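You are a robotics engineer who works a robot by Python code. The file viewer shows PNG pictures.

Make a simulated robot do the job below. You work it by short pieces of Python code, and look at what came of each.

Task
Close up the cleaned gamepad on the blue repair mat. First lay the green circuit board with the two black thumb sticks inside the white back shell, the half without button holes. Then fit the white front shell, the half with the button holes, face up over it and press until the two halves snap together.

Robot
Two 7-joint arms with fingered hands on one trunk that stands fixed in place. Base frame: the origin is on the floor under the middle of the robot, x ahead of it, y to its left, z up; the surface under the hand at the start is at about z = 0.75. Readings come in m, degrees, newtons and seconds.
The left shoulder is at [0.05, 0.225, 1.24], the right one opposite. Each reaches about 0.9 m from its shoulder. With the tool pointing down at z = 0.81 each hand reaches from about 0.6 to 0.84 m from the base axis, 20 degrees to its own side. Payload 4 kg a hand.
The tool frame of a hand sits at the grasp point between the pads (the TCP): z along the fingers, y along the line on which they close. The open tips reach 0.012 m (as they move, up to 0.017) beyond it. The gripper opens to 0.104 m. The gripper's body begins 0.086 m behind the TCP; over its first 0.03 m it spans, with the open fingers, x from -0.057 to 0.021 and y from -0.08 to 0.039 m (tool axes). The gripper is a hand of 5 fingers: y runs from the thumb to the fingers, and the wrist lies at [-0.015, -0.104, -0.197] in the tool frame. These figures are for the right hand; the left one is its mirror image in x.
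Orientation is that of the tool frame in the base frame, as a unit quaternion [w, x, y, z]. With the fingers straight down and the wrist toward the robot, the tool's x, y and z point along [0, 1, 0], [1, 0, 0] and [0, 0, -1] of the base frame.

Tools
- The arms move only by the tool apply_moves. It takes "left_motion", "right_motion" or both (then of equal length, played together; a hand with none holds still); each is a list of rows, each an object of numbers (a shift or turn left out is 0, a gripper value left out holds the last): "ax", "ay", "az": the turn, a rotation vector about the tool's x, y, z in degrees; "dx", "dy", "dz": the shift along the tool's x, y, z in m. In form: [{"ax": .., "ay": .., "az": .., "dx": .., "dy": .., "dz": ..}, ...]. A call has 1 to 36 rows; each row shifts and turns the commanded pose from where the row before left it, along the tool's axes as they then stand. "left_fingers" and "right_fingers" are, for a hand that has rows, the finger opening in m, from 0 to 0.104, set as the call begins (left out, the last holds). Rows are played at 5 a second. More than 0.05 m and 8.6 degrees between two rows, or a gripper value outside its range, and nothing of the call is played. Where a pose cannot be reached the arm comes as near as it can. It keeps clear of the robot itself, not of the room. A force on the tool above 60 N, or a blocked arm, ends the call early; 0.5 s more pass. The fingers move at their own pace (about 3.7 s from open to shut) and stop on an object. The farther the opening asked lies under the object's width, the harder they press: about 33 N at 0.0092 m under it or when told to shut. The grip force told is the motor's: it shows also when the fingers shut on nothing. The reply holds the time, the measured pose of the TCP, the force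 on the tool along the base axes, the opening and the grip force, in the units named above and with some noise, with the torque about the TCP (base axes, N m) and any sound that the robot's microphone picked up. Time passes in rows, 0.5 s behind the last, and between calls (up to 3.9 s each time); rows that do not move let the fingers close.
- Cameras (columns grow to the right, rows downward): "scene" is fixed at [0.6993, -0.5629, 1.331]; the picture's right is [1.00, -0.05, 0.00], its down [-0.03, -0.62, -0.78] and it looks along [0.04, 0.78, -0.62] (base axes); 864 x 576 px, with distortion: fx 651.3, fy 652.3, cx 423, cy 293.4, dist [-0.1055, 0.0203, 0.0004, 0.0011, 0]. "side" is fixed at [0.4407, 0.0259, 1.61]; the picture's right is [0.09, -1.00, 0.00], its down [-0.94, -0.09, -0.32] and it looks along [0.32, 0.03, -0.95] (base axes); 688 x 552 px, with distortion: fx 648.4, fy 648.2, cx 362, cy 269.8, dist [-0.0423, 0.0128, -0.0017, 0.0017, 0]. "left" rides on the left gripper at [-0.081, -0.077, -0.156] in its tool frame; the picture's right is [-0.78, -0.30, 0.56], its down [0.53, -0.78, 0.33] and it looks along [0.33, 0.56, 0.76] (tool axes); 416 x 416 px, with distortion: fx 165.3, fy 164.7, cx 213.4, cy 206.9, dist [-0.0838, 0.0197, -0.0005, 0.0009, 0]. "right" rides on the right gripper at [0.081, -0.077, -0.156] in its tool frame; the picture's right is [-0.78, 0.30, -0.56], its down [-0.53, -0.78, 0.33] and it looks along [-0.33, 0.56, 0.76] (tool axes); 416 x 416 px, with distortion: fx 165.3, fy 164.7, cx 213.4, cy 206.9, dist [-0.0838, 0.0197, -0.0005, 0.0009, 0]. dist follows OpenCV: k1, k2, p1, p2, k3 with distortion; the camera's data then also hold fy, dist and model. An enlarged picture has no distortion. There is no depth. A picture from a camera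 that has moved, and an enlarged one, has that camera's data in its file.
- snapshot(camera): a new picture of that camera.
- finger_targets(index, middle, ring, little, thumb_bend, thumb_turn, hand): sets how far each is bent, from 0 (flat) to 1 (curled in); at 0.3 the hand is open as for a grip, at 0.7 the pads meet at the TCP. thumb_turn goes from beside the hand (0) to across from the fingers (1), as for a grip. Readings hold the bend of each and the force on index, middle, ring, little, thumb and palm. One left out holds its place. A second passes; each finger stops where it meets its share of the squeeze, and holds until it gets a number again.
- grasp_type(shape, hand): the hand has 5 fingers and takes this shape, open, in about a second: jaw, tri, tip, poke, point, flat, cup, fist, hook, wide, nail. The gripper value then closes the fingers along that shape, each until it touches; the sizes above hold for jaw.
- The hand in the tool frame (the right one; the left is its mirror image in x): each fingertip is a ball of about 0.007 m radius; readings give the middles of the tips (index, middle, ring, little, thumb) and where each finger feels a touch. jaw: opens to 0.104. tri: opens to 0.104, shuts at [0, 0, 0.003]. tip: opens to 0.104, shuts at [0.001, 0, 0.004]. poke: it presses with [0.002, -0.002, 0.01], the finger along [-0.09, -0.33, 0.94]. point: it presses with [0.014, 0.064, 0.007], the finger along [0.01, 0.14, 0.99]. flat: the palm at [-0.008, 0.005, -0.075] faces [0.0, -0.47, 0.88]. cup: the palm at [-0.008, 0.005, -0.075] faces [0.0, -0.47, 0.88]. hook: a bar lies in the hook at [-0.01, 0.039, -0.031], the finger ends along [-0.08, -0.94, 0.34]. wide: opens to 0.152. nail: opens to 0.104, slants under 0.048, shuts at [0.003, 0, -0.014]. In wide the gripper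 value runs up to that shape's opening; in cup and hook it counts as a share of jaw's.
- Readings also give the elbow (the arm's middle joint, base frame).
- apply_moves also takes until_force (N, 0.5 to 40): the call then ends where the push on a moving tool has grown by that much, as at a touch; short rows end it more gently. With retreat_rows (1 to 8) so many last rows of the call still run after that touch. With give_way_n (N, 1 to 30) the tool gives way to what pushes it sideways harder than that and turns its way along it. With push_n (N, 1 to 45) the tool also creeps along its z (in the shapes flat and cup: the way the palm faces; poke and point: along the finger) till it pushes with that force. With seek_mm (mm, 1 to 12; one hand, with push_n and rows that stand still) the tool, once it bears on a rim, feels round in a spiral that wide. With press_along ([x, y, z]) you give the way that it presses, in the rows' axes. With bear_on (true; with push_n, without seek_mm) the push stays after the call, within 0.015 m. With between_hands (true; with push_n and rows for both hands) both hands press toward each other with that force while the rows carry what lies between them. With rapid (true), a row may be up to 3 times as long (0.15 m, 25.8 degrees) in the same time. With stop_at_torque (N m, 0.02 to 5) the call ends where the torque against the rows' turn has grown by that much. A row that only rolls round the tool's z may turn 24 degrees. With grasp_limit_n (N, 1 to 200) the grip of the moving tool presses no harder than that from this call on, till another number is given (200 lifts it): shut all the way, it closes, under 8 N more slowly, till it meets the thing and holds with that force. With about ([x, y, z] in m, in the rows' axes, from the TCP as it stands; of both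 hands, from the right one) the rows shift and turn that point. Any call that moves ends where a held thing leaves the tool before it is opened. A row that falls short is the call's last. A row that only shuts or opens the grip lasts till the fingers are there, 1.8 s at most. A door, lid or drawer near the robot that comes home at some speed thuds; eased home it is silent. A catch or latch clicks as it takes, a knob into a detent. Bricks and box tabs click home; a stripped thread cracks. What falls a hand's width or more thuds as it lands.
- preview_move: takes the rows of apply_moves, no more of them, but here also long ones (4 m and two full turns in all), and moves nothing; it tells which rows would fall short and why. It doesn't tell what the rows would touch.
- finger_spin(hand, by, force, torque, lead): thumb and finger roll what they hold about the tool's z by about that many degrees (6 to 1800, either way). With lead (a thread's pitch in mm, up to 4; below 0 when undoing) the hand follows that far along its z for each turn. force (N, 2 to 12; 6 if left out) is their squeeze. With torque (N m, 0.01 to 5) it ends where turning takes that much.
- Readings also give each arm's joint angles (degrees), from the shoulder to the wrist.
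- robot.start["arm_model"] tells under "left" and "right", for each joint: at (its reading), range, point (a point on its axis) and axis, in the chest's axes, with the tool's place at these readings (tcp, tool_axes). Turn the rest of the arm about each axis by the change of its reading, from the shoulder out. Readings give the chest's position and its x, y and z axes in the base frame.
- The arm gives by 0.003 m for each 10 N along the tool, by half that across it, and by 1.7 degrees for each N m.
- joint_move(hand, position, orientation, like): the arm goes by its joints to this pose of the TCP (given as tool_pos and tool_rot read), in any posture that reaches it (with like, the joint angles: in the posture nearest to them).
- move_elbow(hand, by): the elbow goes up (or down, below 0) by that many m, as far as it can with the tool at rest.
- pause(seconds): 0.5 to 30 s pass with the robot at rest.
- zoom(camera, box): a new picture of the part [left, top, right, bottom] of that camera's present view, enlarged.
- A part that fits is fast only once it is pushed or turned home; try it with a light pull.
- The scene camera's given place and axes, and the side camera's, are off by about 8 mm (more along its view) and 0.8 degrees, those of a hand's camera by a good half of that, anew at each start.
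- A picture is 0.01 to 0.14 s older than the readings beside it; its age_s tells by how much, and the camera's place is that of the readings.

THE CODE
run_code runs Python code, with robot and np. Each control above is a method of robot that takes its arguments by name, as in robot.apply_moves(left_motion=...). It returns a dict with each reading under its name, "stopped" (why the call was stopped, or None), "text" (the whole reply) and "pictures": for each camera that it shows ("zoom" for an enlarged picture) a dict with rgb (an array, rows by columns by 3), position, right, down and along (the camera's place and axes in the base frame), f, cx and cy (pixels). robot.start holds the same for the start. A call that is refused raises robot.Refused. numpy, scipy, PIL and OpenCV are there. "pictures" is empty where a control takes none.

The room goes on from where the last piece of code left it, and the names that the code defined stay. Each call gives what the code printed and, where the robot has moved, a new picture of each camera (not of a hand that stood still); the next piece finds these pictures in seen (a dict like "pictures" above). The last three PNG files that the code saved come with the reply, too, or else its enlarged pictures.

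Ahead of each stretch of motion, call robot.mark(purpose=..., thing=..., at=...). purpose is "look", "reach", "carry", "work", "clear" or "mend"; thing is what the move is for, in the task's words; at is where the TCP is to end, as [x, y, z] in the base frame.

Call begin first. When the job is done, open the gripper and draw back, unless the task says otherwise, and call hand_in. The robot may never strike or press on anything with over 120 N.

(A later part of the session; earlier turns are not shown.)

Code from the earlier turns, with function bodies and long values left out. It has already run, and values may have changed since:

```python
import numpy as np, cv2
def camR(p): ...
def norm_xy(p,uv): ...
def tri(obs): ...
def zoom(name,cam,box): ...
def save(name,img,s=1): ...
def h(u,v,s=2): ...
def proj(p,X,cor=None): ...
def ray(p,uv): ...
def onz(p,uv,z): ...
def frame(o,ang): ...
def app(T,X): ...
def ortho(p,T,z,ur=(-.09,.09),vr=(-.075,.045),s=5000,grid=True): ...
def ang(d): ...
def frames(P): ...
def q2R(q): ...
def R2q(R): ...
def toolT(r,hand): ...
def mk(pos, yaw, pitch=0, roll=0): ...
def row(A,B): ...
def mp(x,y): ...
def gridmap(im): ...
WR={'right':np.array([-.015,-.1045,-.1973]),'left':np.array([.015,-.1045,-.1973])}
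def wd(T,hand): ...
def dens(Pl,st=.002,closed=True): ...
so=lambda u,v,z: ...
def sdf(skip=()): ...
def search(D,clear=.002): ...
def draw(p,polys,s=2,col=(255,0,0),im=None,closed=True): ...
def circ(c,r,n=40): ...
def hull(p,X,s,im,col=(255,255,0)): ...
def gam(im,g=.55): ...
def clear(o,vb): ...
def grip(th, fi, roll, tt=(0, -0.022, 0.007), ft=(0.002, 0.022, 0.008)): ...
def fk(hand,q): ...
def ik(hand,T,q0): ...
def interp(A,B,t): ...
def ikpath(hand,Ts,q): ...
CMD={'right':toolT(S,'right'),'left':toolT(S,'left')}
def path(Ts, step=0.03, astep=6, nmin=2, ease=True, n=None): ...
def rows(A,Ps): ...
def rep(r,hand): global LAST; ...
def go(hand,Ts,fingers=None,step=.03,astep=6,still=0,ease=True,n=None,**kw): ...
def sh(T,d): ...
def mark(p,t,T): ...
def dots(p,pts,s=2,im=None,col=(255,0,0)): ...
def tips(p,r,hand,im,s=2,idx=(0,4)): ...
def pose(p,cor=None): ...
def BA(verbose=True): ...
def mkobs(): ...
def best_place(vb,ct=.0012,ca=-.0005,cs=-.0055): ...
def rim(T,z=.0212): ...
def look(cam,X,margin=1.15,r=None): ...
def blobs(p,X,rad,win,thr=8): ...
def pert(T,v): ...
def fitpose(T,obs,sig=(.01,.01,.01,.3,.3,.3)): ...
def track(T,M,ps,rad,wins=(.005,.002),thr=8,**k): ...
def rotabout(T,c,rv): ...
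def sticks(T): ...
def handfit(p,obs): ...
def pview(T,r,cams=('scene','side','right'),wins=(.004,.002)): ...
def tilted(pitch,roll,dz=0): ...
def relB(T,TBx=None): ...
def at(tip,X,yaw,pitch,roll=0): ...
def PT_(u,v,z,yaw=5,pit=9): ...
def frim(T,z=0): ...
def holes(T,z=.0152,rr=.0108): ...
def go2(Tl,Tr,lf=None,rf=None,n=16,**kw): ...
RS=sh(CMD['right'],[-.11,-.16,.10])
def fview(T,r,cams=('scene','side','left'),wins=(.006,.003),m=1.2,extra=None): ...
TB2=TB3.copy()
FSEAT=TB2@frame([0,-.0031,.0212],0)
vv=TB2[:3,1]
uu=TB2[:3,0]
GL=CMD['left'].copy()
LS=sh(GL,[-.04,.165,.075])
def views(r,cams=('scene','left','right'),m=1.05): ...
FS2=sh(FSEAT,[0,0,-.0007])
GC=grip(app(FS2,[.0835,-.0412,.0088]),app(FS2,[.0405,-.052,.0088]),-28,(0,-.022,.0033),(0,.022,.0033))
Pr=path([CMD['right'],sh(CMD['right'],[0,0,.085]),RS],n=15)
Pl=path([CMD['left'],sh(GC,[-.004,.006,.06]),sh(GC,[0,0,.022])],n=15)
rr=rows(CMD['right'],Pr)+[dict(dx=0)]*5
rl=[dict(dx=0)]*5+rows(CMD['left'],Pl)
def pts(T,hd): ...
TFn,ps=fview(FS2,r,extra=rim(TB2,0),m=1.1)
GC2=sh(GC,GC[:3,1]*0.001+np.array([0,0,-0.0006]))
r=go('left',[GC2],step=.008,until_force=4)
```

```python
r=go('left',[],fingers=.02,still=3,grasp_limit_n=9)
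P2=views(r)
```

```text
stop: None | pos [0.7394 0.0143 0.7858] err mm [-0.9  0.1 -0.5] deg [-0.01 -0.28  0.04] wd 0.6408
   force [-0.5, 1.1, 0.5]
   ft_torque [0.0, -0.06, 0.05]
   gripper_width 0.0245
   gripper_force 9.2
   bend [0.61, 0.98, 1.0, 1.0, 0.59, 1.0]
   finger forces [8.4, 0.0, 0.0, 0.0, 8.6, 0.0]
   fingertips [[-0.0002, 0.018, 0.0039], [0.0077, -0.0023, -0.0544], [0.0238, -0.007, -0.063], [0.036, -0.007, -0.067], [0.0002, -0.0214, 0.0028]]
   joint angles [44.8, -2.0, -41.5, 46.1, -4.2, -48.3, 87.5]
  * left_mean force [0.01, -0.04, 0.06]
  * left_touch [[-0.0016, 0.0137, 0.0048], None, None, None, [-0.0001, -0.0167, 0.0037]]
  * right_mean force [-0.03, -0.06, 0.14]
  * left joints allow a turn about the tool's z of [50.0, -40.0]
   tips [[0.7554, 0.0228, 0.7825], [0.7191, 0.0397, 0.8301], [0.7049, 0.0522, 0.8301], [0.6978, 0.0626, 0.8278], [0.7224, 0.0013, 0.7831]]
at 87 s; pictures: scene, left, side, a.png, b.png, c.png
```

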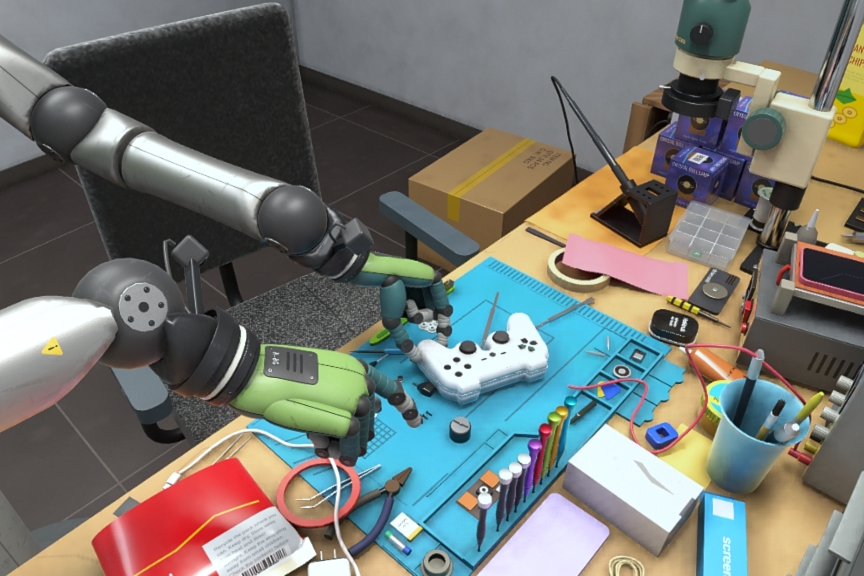

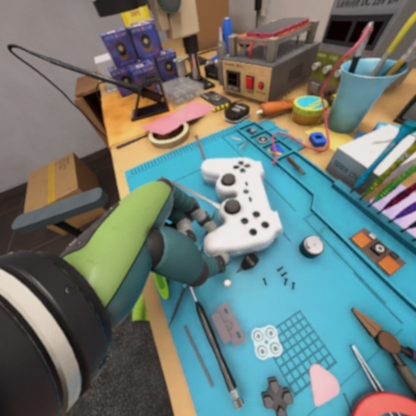

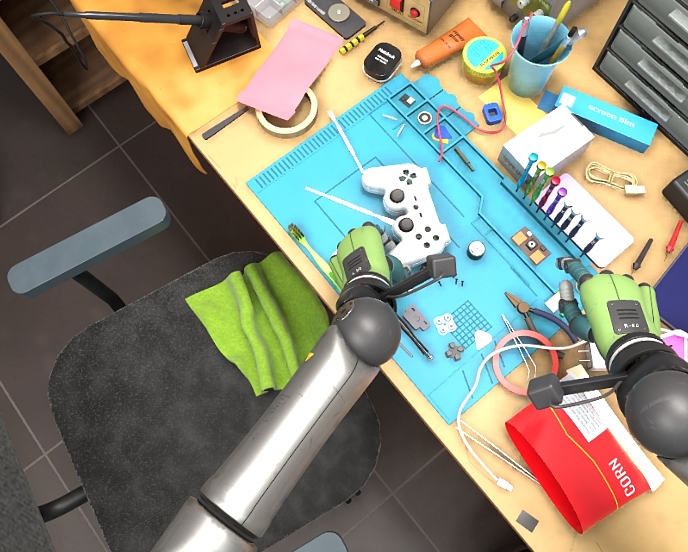

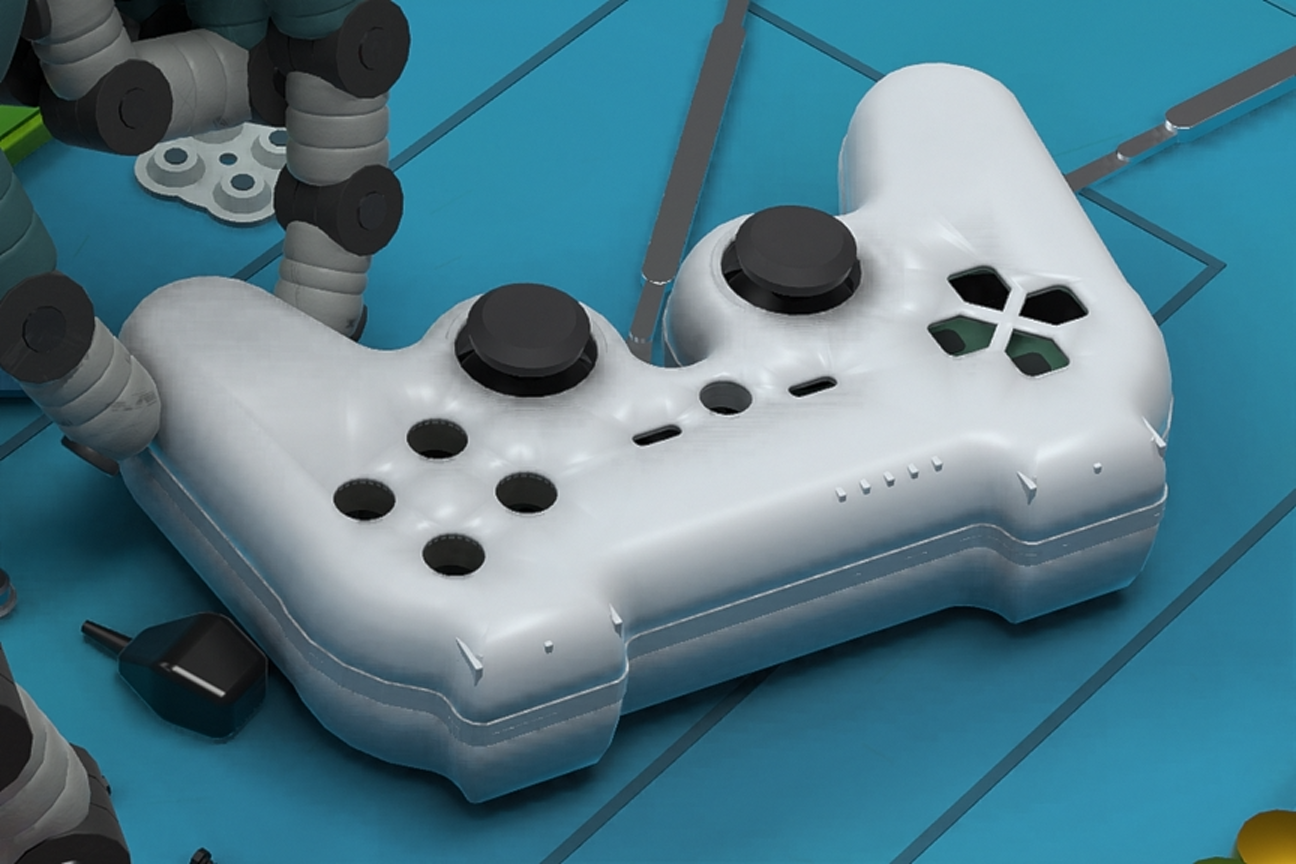

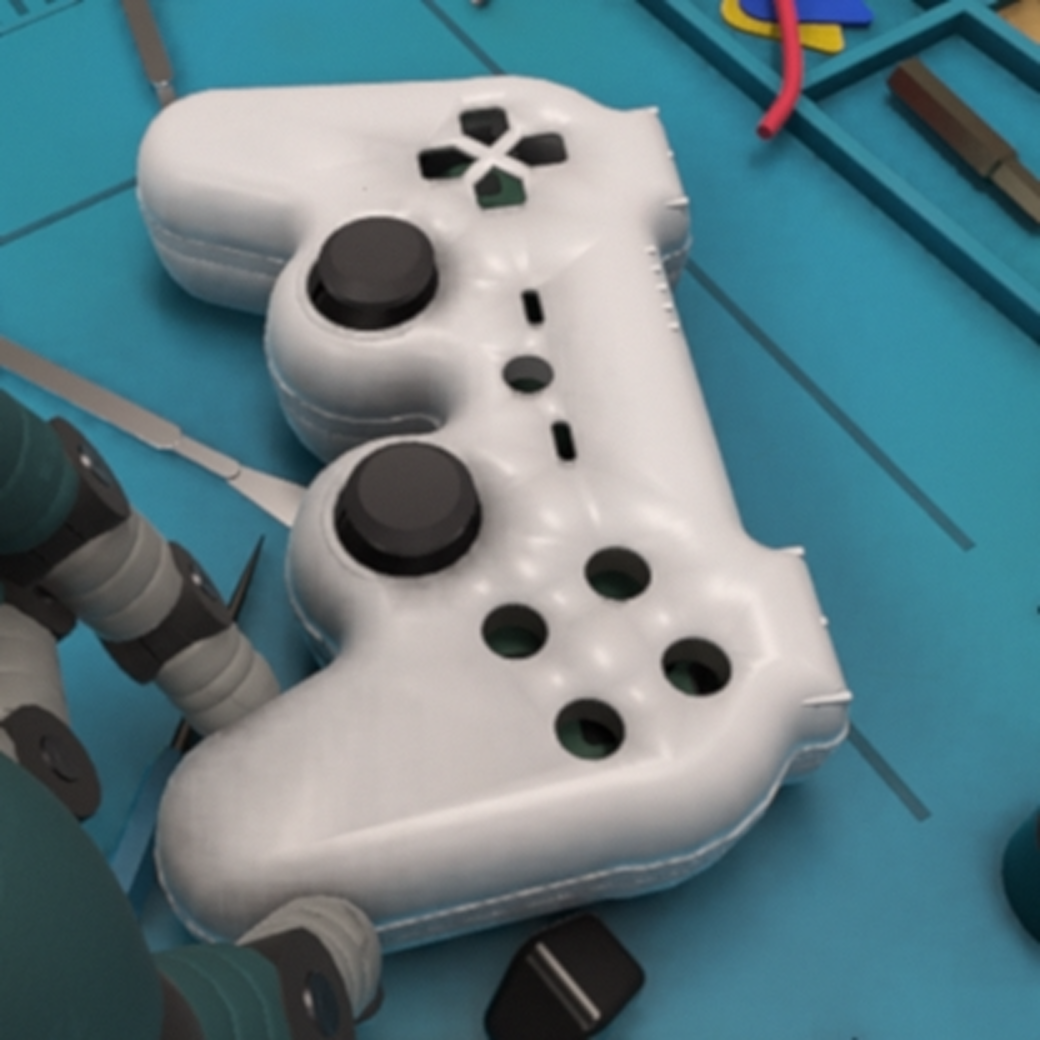

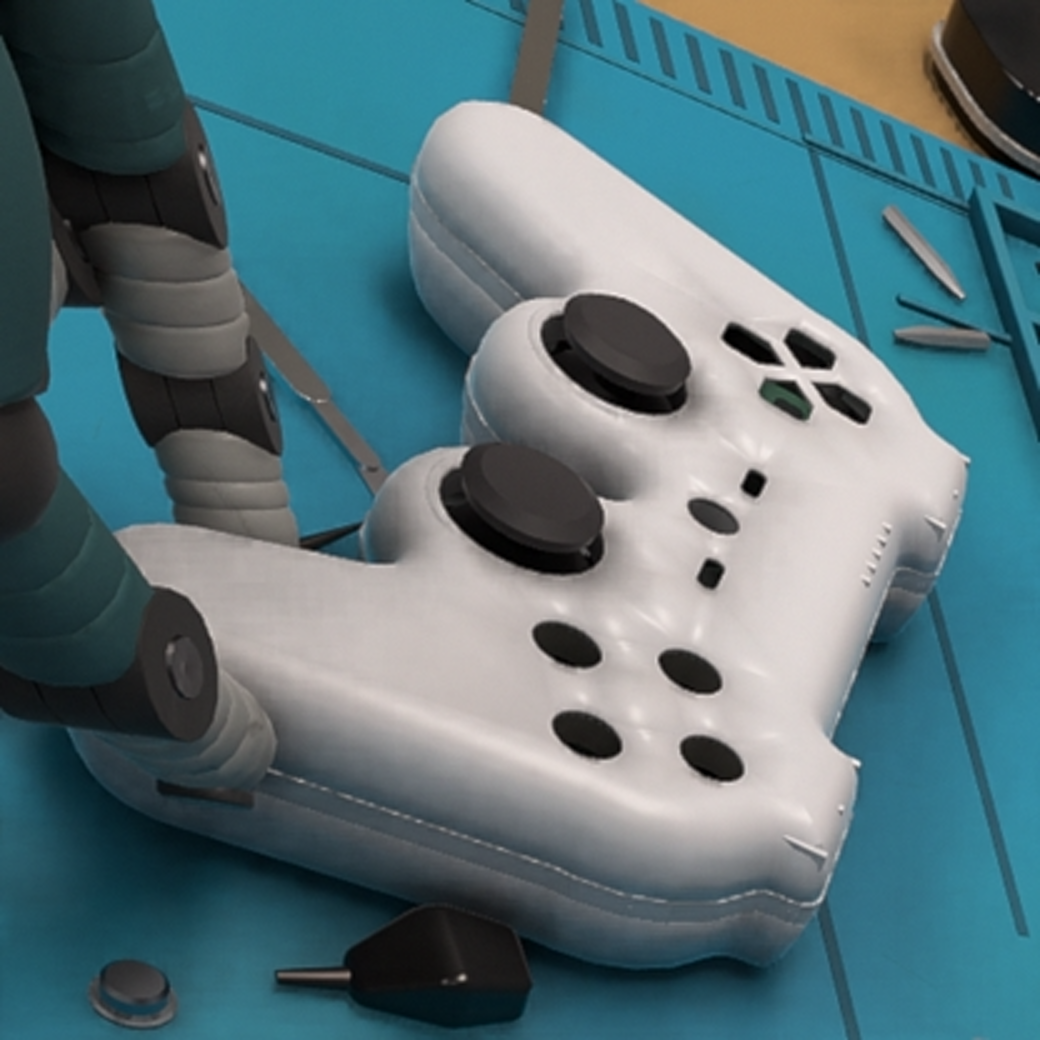

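```python
GU=sh(GC2,np.array([0,0,.004])-uu*0.0005)
mark('work','white front shell',GU)
r=go('left',[GU],n=3,still=2)
P3=views(r)
```

```text
stop: None | pos [0.7415 0.0136 0.7911] err mm [ 0.7 -0.8  0.8] deg [-0.13 -0.22  0.11] wd 0.6405
   force [-0.6, -0.3, -1.0]
   ft_torque [0.01, 0.01, 0.02]
   gripper_width 0.0241
   gripper_force 8.8
   bend [0.61, 1.0, 1.0, 1.0, 0.59, 1.0]
   finger forces [7.9, 0.0, 0.0, 0.1, 8.2, 0.0]
   fingertips [[-0.0002, 0.018, 0.0039], [0.0076, -0.0015, -0.0587], [0.0253, -0.0048, -0.0647], [0.0372, -0.006, -0.0696], [0.0002, -0.0214, 0.0028]]
   joint angles [45.0, -2.0, -41.3, 46.5, -3.9, -48.9, 87.1]
  * left_mean force [-0.11, 0.28, -0.55]
  * left_touch [[-0.0011, 0.0137, 0.0046], None, None, None, [-0.0007, -0.0159, 0.0035]]
  * right_mean force [0.17, 0.16, -0.12]
  * left joints allow a turn about the tool's z of [50.0, -40.0]
   tips [[0.7575, 0.0221, 0.7878], [0.7208, 0.0412, 0.8392], [0.7076, 0.0545, 0.8361], [0.6994, 0.0644, 0.8348], [0.7245, 0.0006, 0.7885]]
at 88 s; pictures: scene, left, side, a.png, b.png, c.png
```

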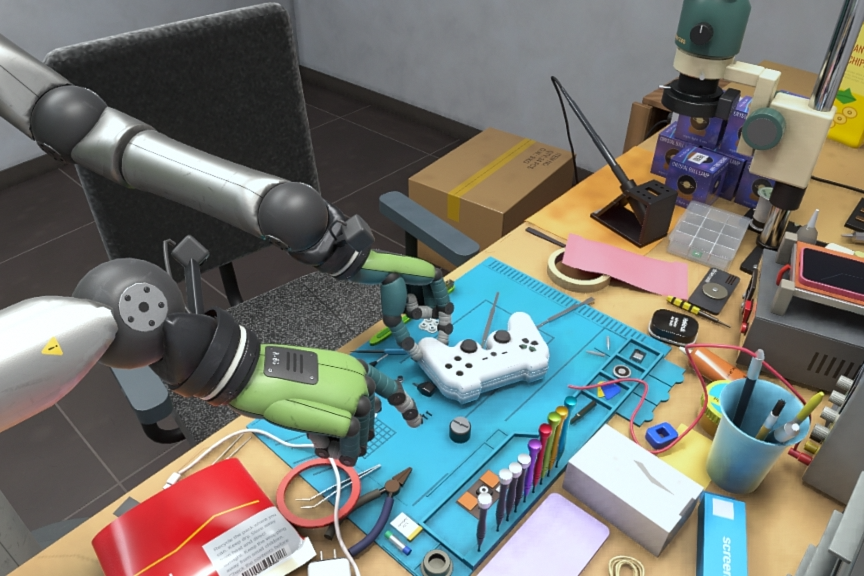

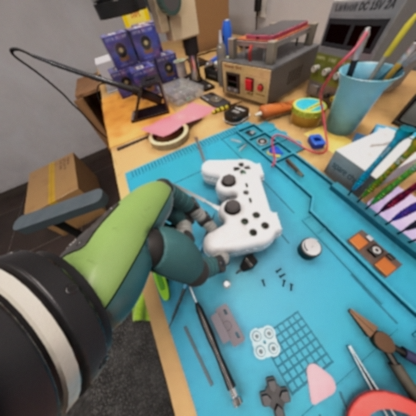

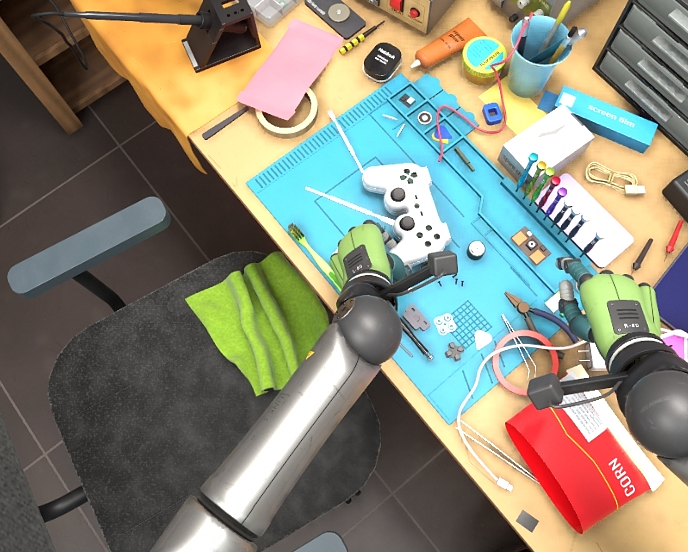

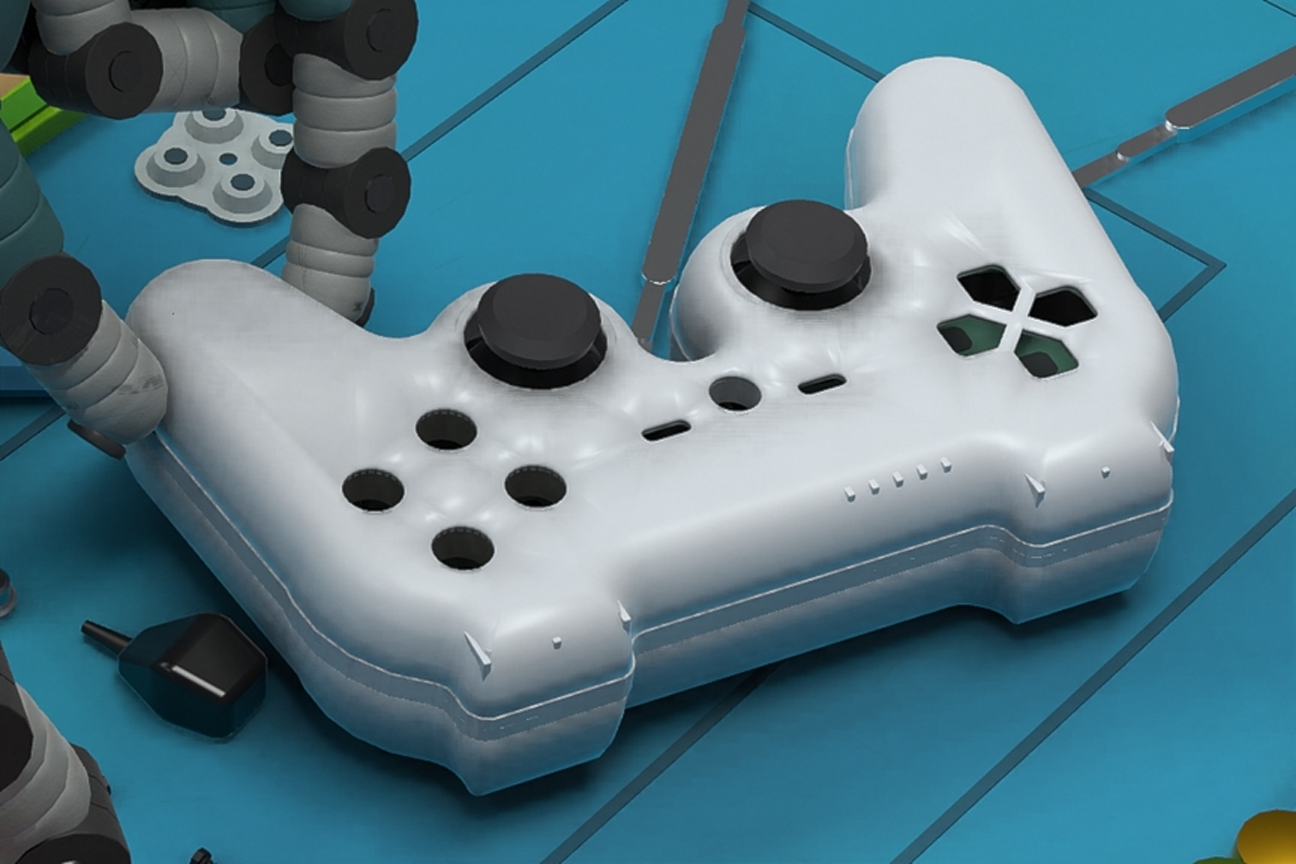

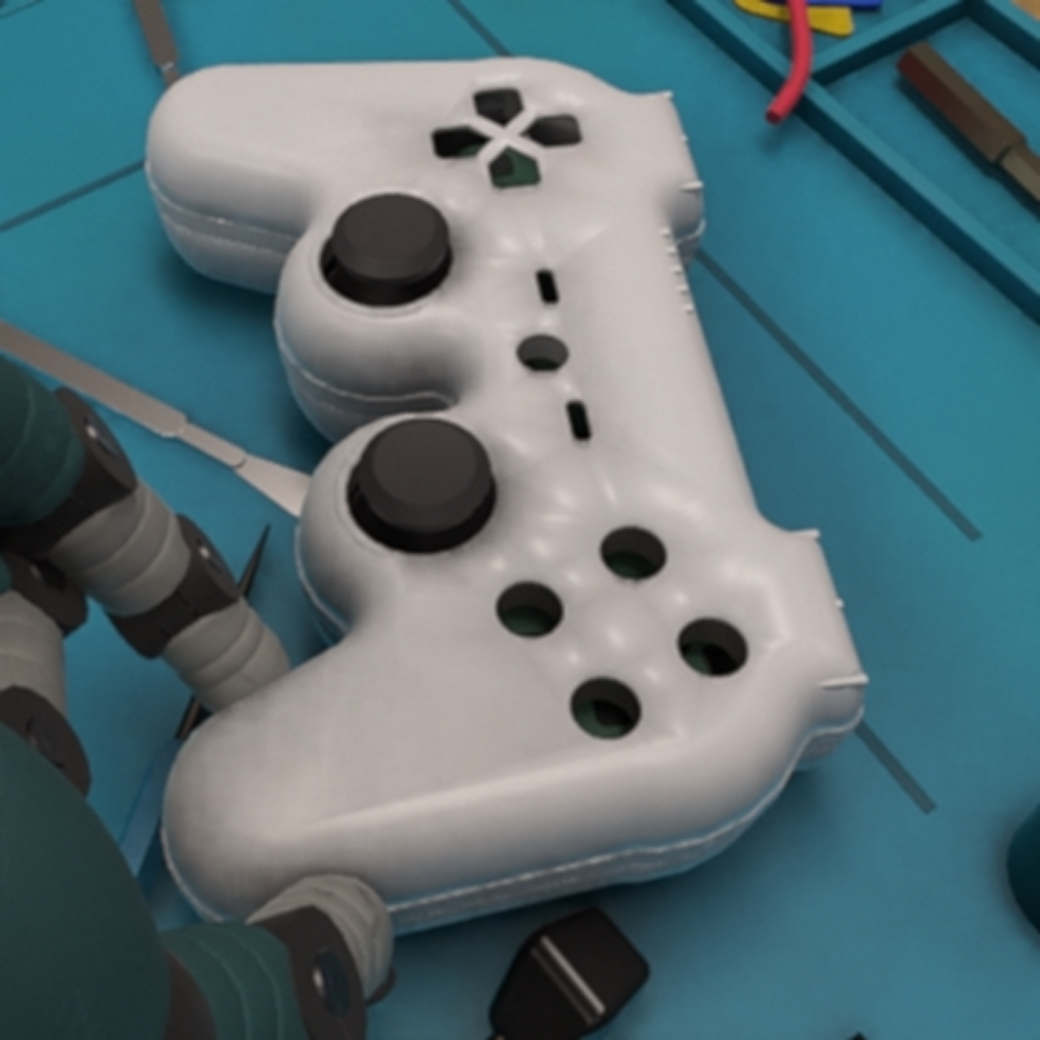

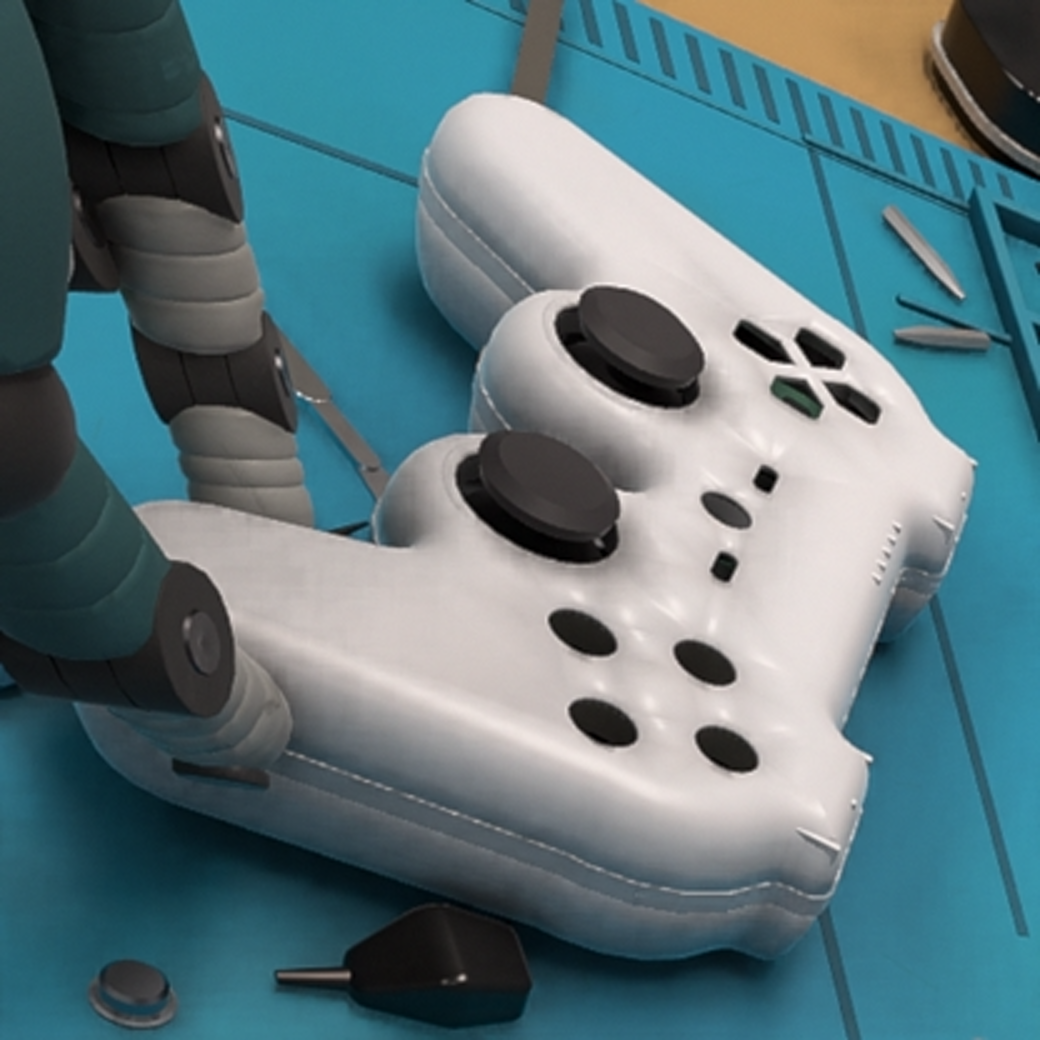

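```python
GD=sh(GC2,-uu*0.0005+np.array([0,0,.0002]))
mark('carry','gamepad',GD)
r=go('left',[GD],n=3)
mark('clear','gamepad',LS)
r=go('left',[],fingers=.04,still=2)
P4=views(r)
```

```text
stop: None | pos [0.7402 0.0133 0.7864] err mm [-0.6 -1.1 -0.1] deg [-0.13 -0.22  0.11] wd 0.6416
   force [-0.3, 0.3, -0.5]
   ft_torque [0.01, 0.01, -0.01]
   gripper_width 0.0241
   gripper_force 9.3
   bend [0.61, 1.0, 1.0, 1.0, 0.59, 1.0]
   finger forces [7.9, 0.0, 0.0, 0.1, 8.4, 0.0]
   fingertips [[-0.0002, 0.018, 0.0039], [0.0076, -0.0015, -0.0587], [0.0253, -0.0048, -0.0647], [0.0372, -0.006, -0.0696], [0.0005, -0.0217, 0.0034]]
   joint angles [45.0, -2.2, -41.3, 45.7, -4.2, -48.1, 87.3]
  * left_touch [[-0.001, 0.0138, 0.0055], None, None, None, [-0.0007, -0.0165, 0.0042]]
  * left joints allow a turn about the tool's z of [50.0, -40.0]
   tips [[0.7562, 0.0218, 0.7831], [0.7195, 0.0409, 0.8345], [0.7063, 0.0542, 0.8314], [0.6981, 0.0641, 0.8301], [0.7229, 0.0001, 0.7831]]
stop: None | pos [0.7403 0.0134 0.7868] err mm [-0.5 -1.   0.3] deg [-0.13 -0.22  0.11] wd 0.6414
   force [0.0, 0.7, -0.4]
   ft_torque [-0.01, 0.0, 0.04]
   gripper_width 0.0382
   gripper_force 0.0
   bend [0.53, 0.93, 0.96, 0.97, 0.55, 1.0]
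   finger forces [0.0, 0.1, 0.1, 0.1, 0.1, 0.0]
   fingertips [[0.0003, 0.0271, 0.0039], [0.0081, -0.0043, -0.0478], [0.025, -0.0082, -0.0557], [0.0355, -0.0091, -0.063], [0.0002, -0.0283, 0.0038]]
   joint angles [45.0, -2.2, -41.3, 45.8, -4.1, -48.2, 87.3]
  * left_mean force [-0.23, -0.12, -0.25]
  * right_mean force [0.01, 0.06, -0.12]
  * left joints allow a turn about the tool's z of [50.0, -40.0]
   tips [[0.7636, 0.0274, 0.7833], [0.7199, 0.0355, 0.8251], [0.7062, 0.0487, 0.824], [0.6983, 0.0587, 0.8255], [0.7178, -0.0039, 0.7833]]
at 91 s; pictures: scene, left, side, a.png, b.png, c.png
```

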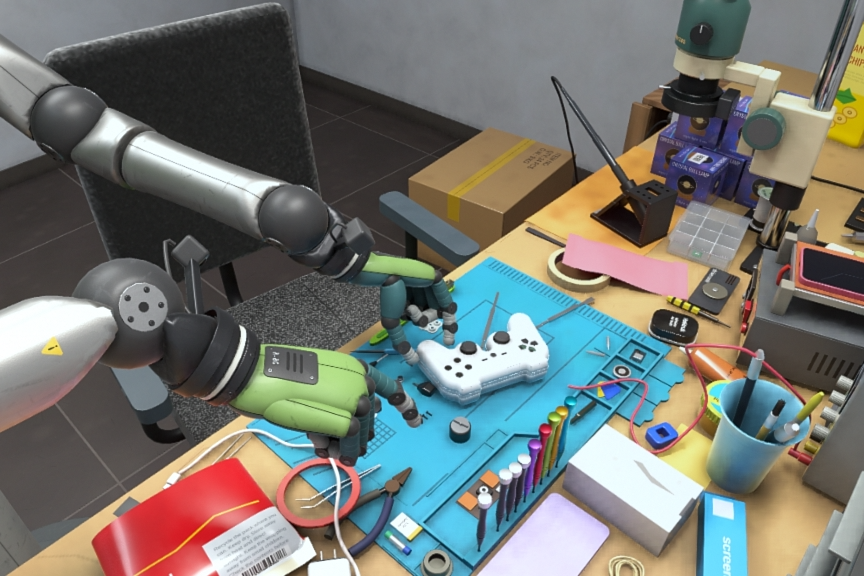

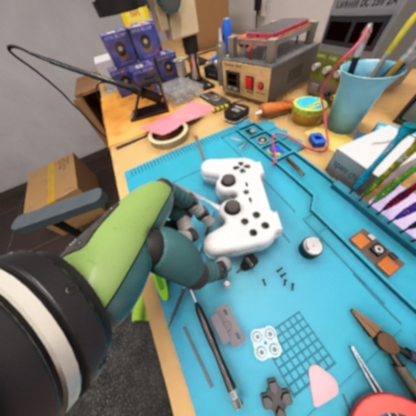

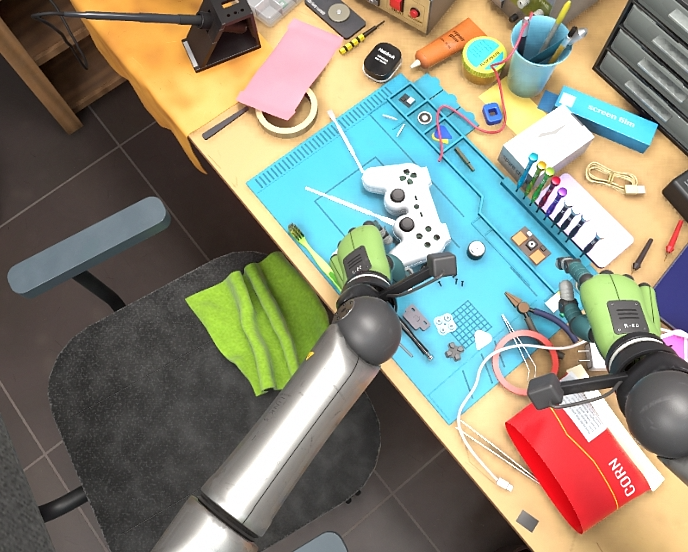

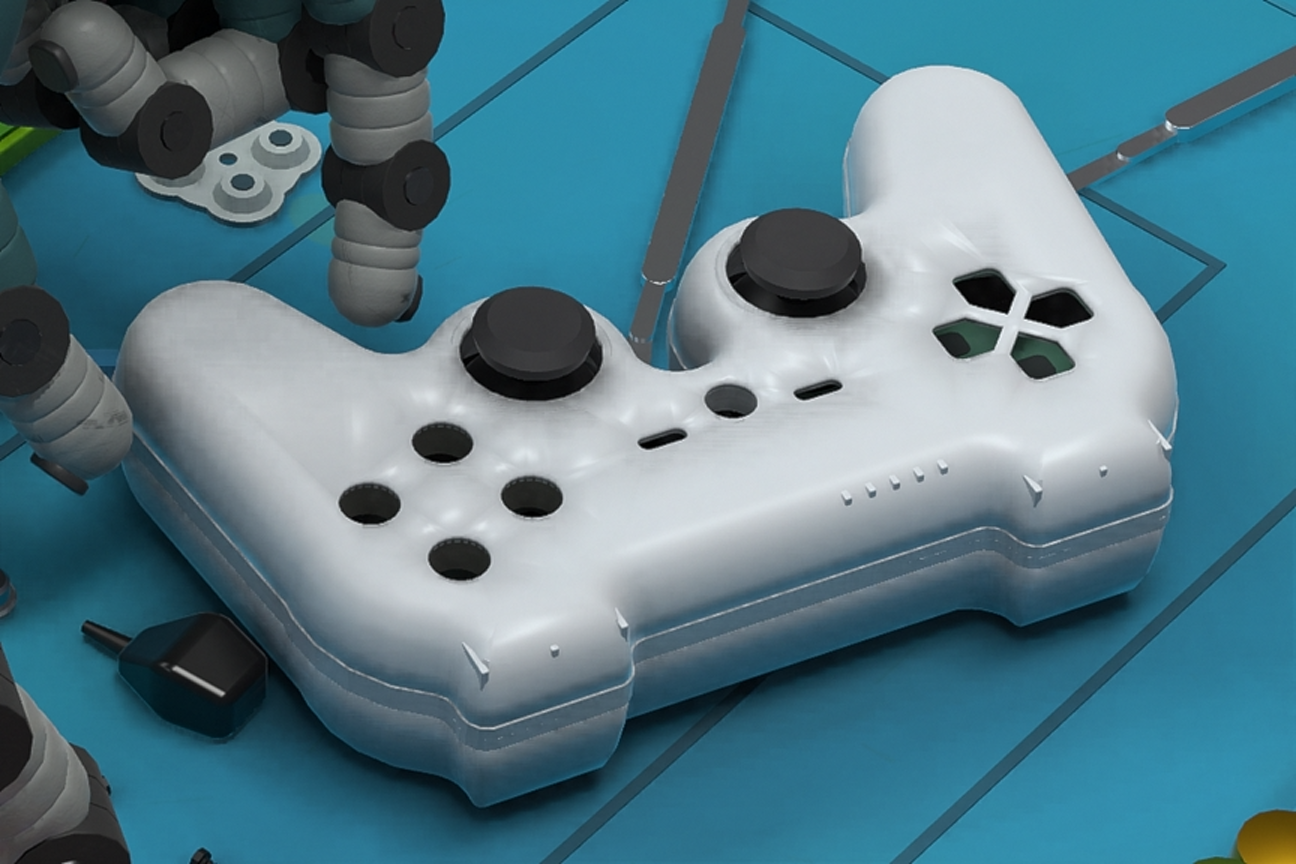

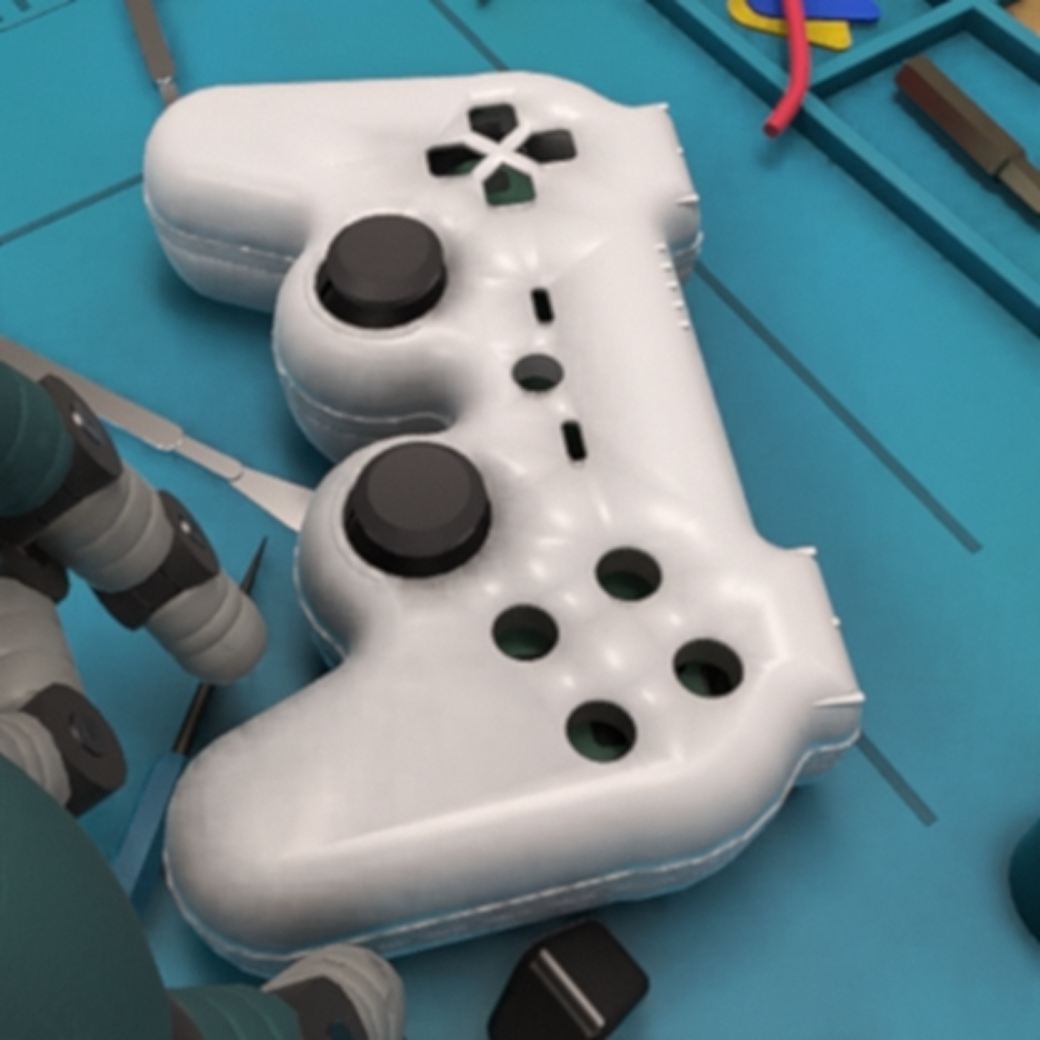

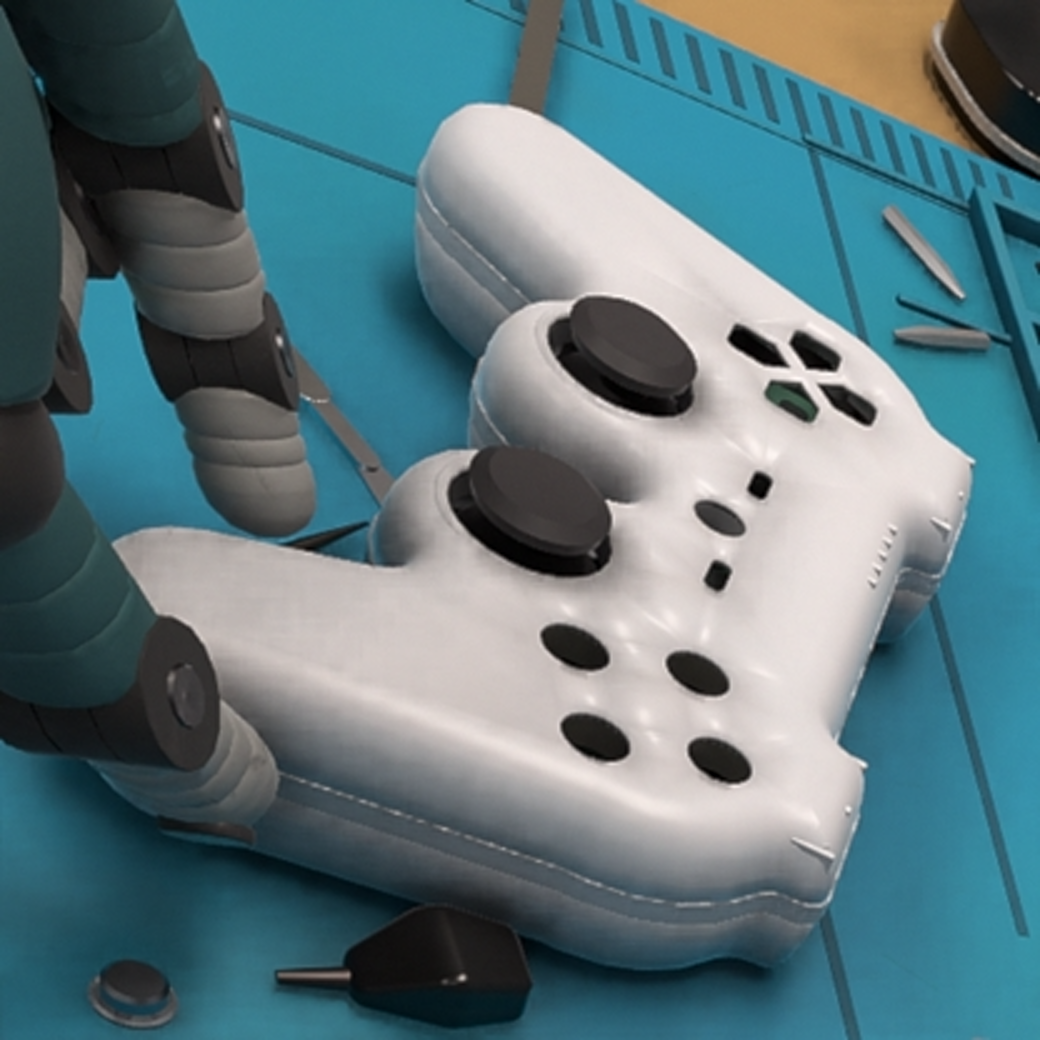

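```python
print(P4[0].keys())
def _ray(p,uv):
    d=np.array(p['along'])+np.array(p['right'])*(uv[0]-p['cx'])/p['f']+np.array(p['down'])*(uv[1]-p['cy'])/p['f']
    return np.array(p['position']),d
def _hit(p,uv,z):
    o,d=_ray(p,uv); return o+d*(z-o[2])/d[2]
try:
    p=P4[1]
    pts=np.array([_hit(p,np.array(uv)/2.5,.778) for uv in [(297,560),(300,600),(315,640),(335,665),(303,525)]])
    print(pts)
    tip=np.array([0.7636,0.0274]);d=GD[:2,1]
    for s in (0,.004,.008,.012,.02): print(s,np.linalg.norm(pts[:,:2]-(tip+d*s),axis=1).min())
except Exception as e: print(e)
```

```text
dict_keys(['position', 'right', 'down', 'along', 'f', 'cx', 'cy', 'age_s', 'rgb', 'cam'])
[[0.7792 0.0199 0.778 ]
 [0.7726 0.0176 0.778 ]
 [0.7666 0.0136 0.778 ]
 [0.7634 0.0097 0.778 ]
 [0.7854 0.0207 0.778 ]]
0 0.013325768838153857
0.004 0.013352637446008932
0.008 0.014526174216865018
0.012 0.01531629080238284
0.02 0.018676350129835033
at 91 s; pictures: none, as the robot has not moved
```

```python
LE=GD.copy();LE[:3,3]=[0.675,0.15,0.885]
mark('clear','gamepad',LE)
r=go('left',[sh(GD,[0,0,.075]),LE],fingers=.104,step=.028)
P5=views(r)
```

```text
stop: None | pos [0.6751 0.1505 0.8856] err mm [0.1 0.5 0.6] deg [-0.18 -0.32  0.13] wd 0.5161
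   force [-0.5, -0.2, -0.3]
   ft_torque [0.02, 0.0, -0.02]
   gripper_width 0.0969
   gripper_force 0.0
   bend [0.3, 0.93, 0.95, 0.96, 0.35, 0.97]
   finger forces [0.0, 0.0, 0.0, 0.0, 0.1, 0.0]
   fingertips [[-0.0014, 0.0578, 0.0024], [0.0085, -0.0037, -0.0475], [0.0251, -0.0069, -0.0559], [0.0375, -0.0076, -0.0621], [0.0004, -0.0595, 0.0012]]
   joint angles [34.6, 21.5, -34.6, 88.4, 10.4, -68.4, 77.8]
  * left joints allow a turn about the tool's z of [60.0, -130.0]
   tips [[0.7242, 0.1811, 0.8843], [0.655, 0.1731, 0.9234], [0.6419, 0.1867, 0.9229], [0.6335, 0.1978, 0.9224], [0.6261, 0.1168, 0.8842]]
at 93 s; pictures: scene, left, side, a.png, b.png, c.png
```

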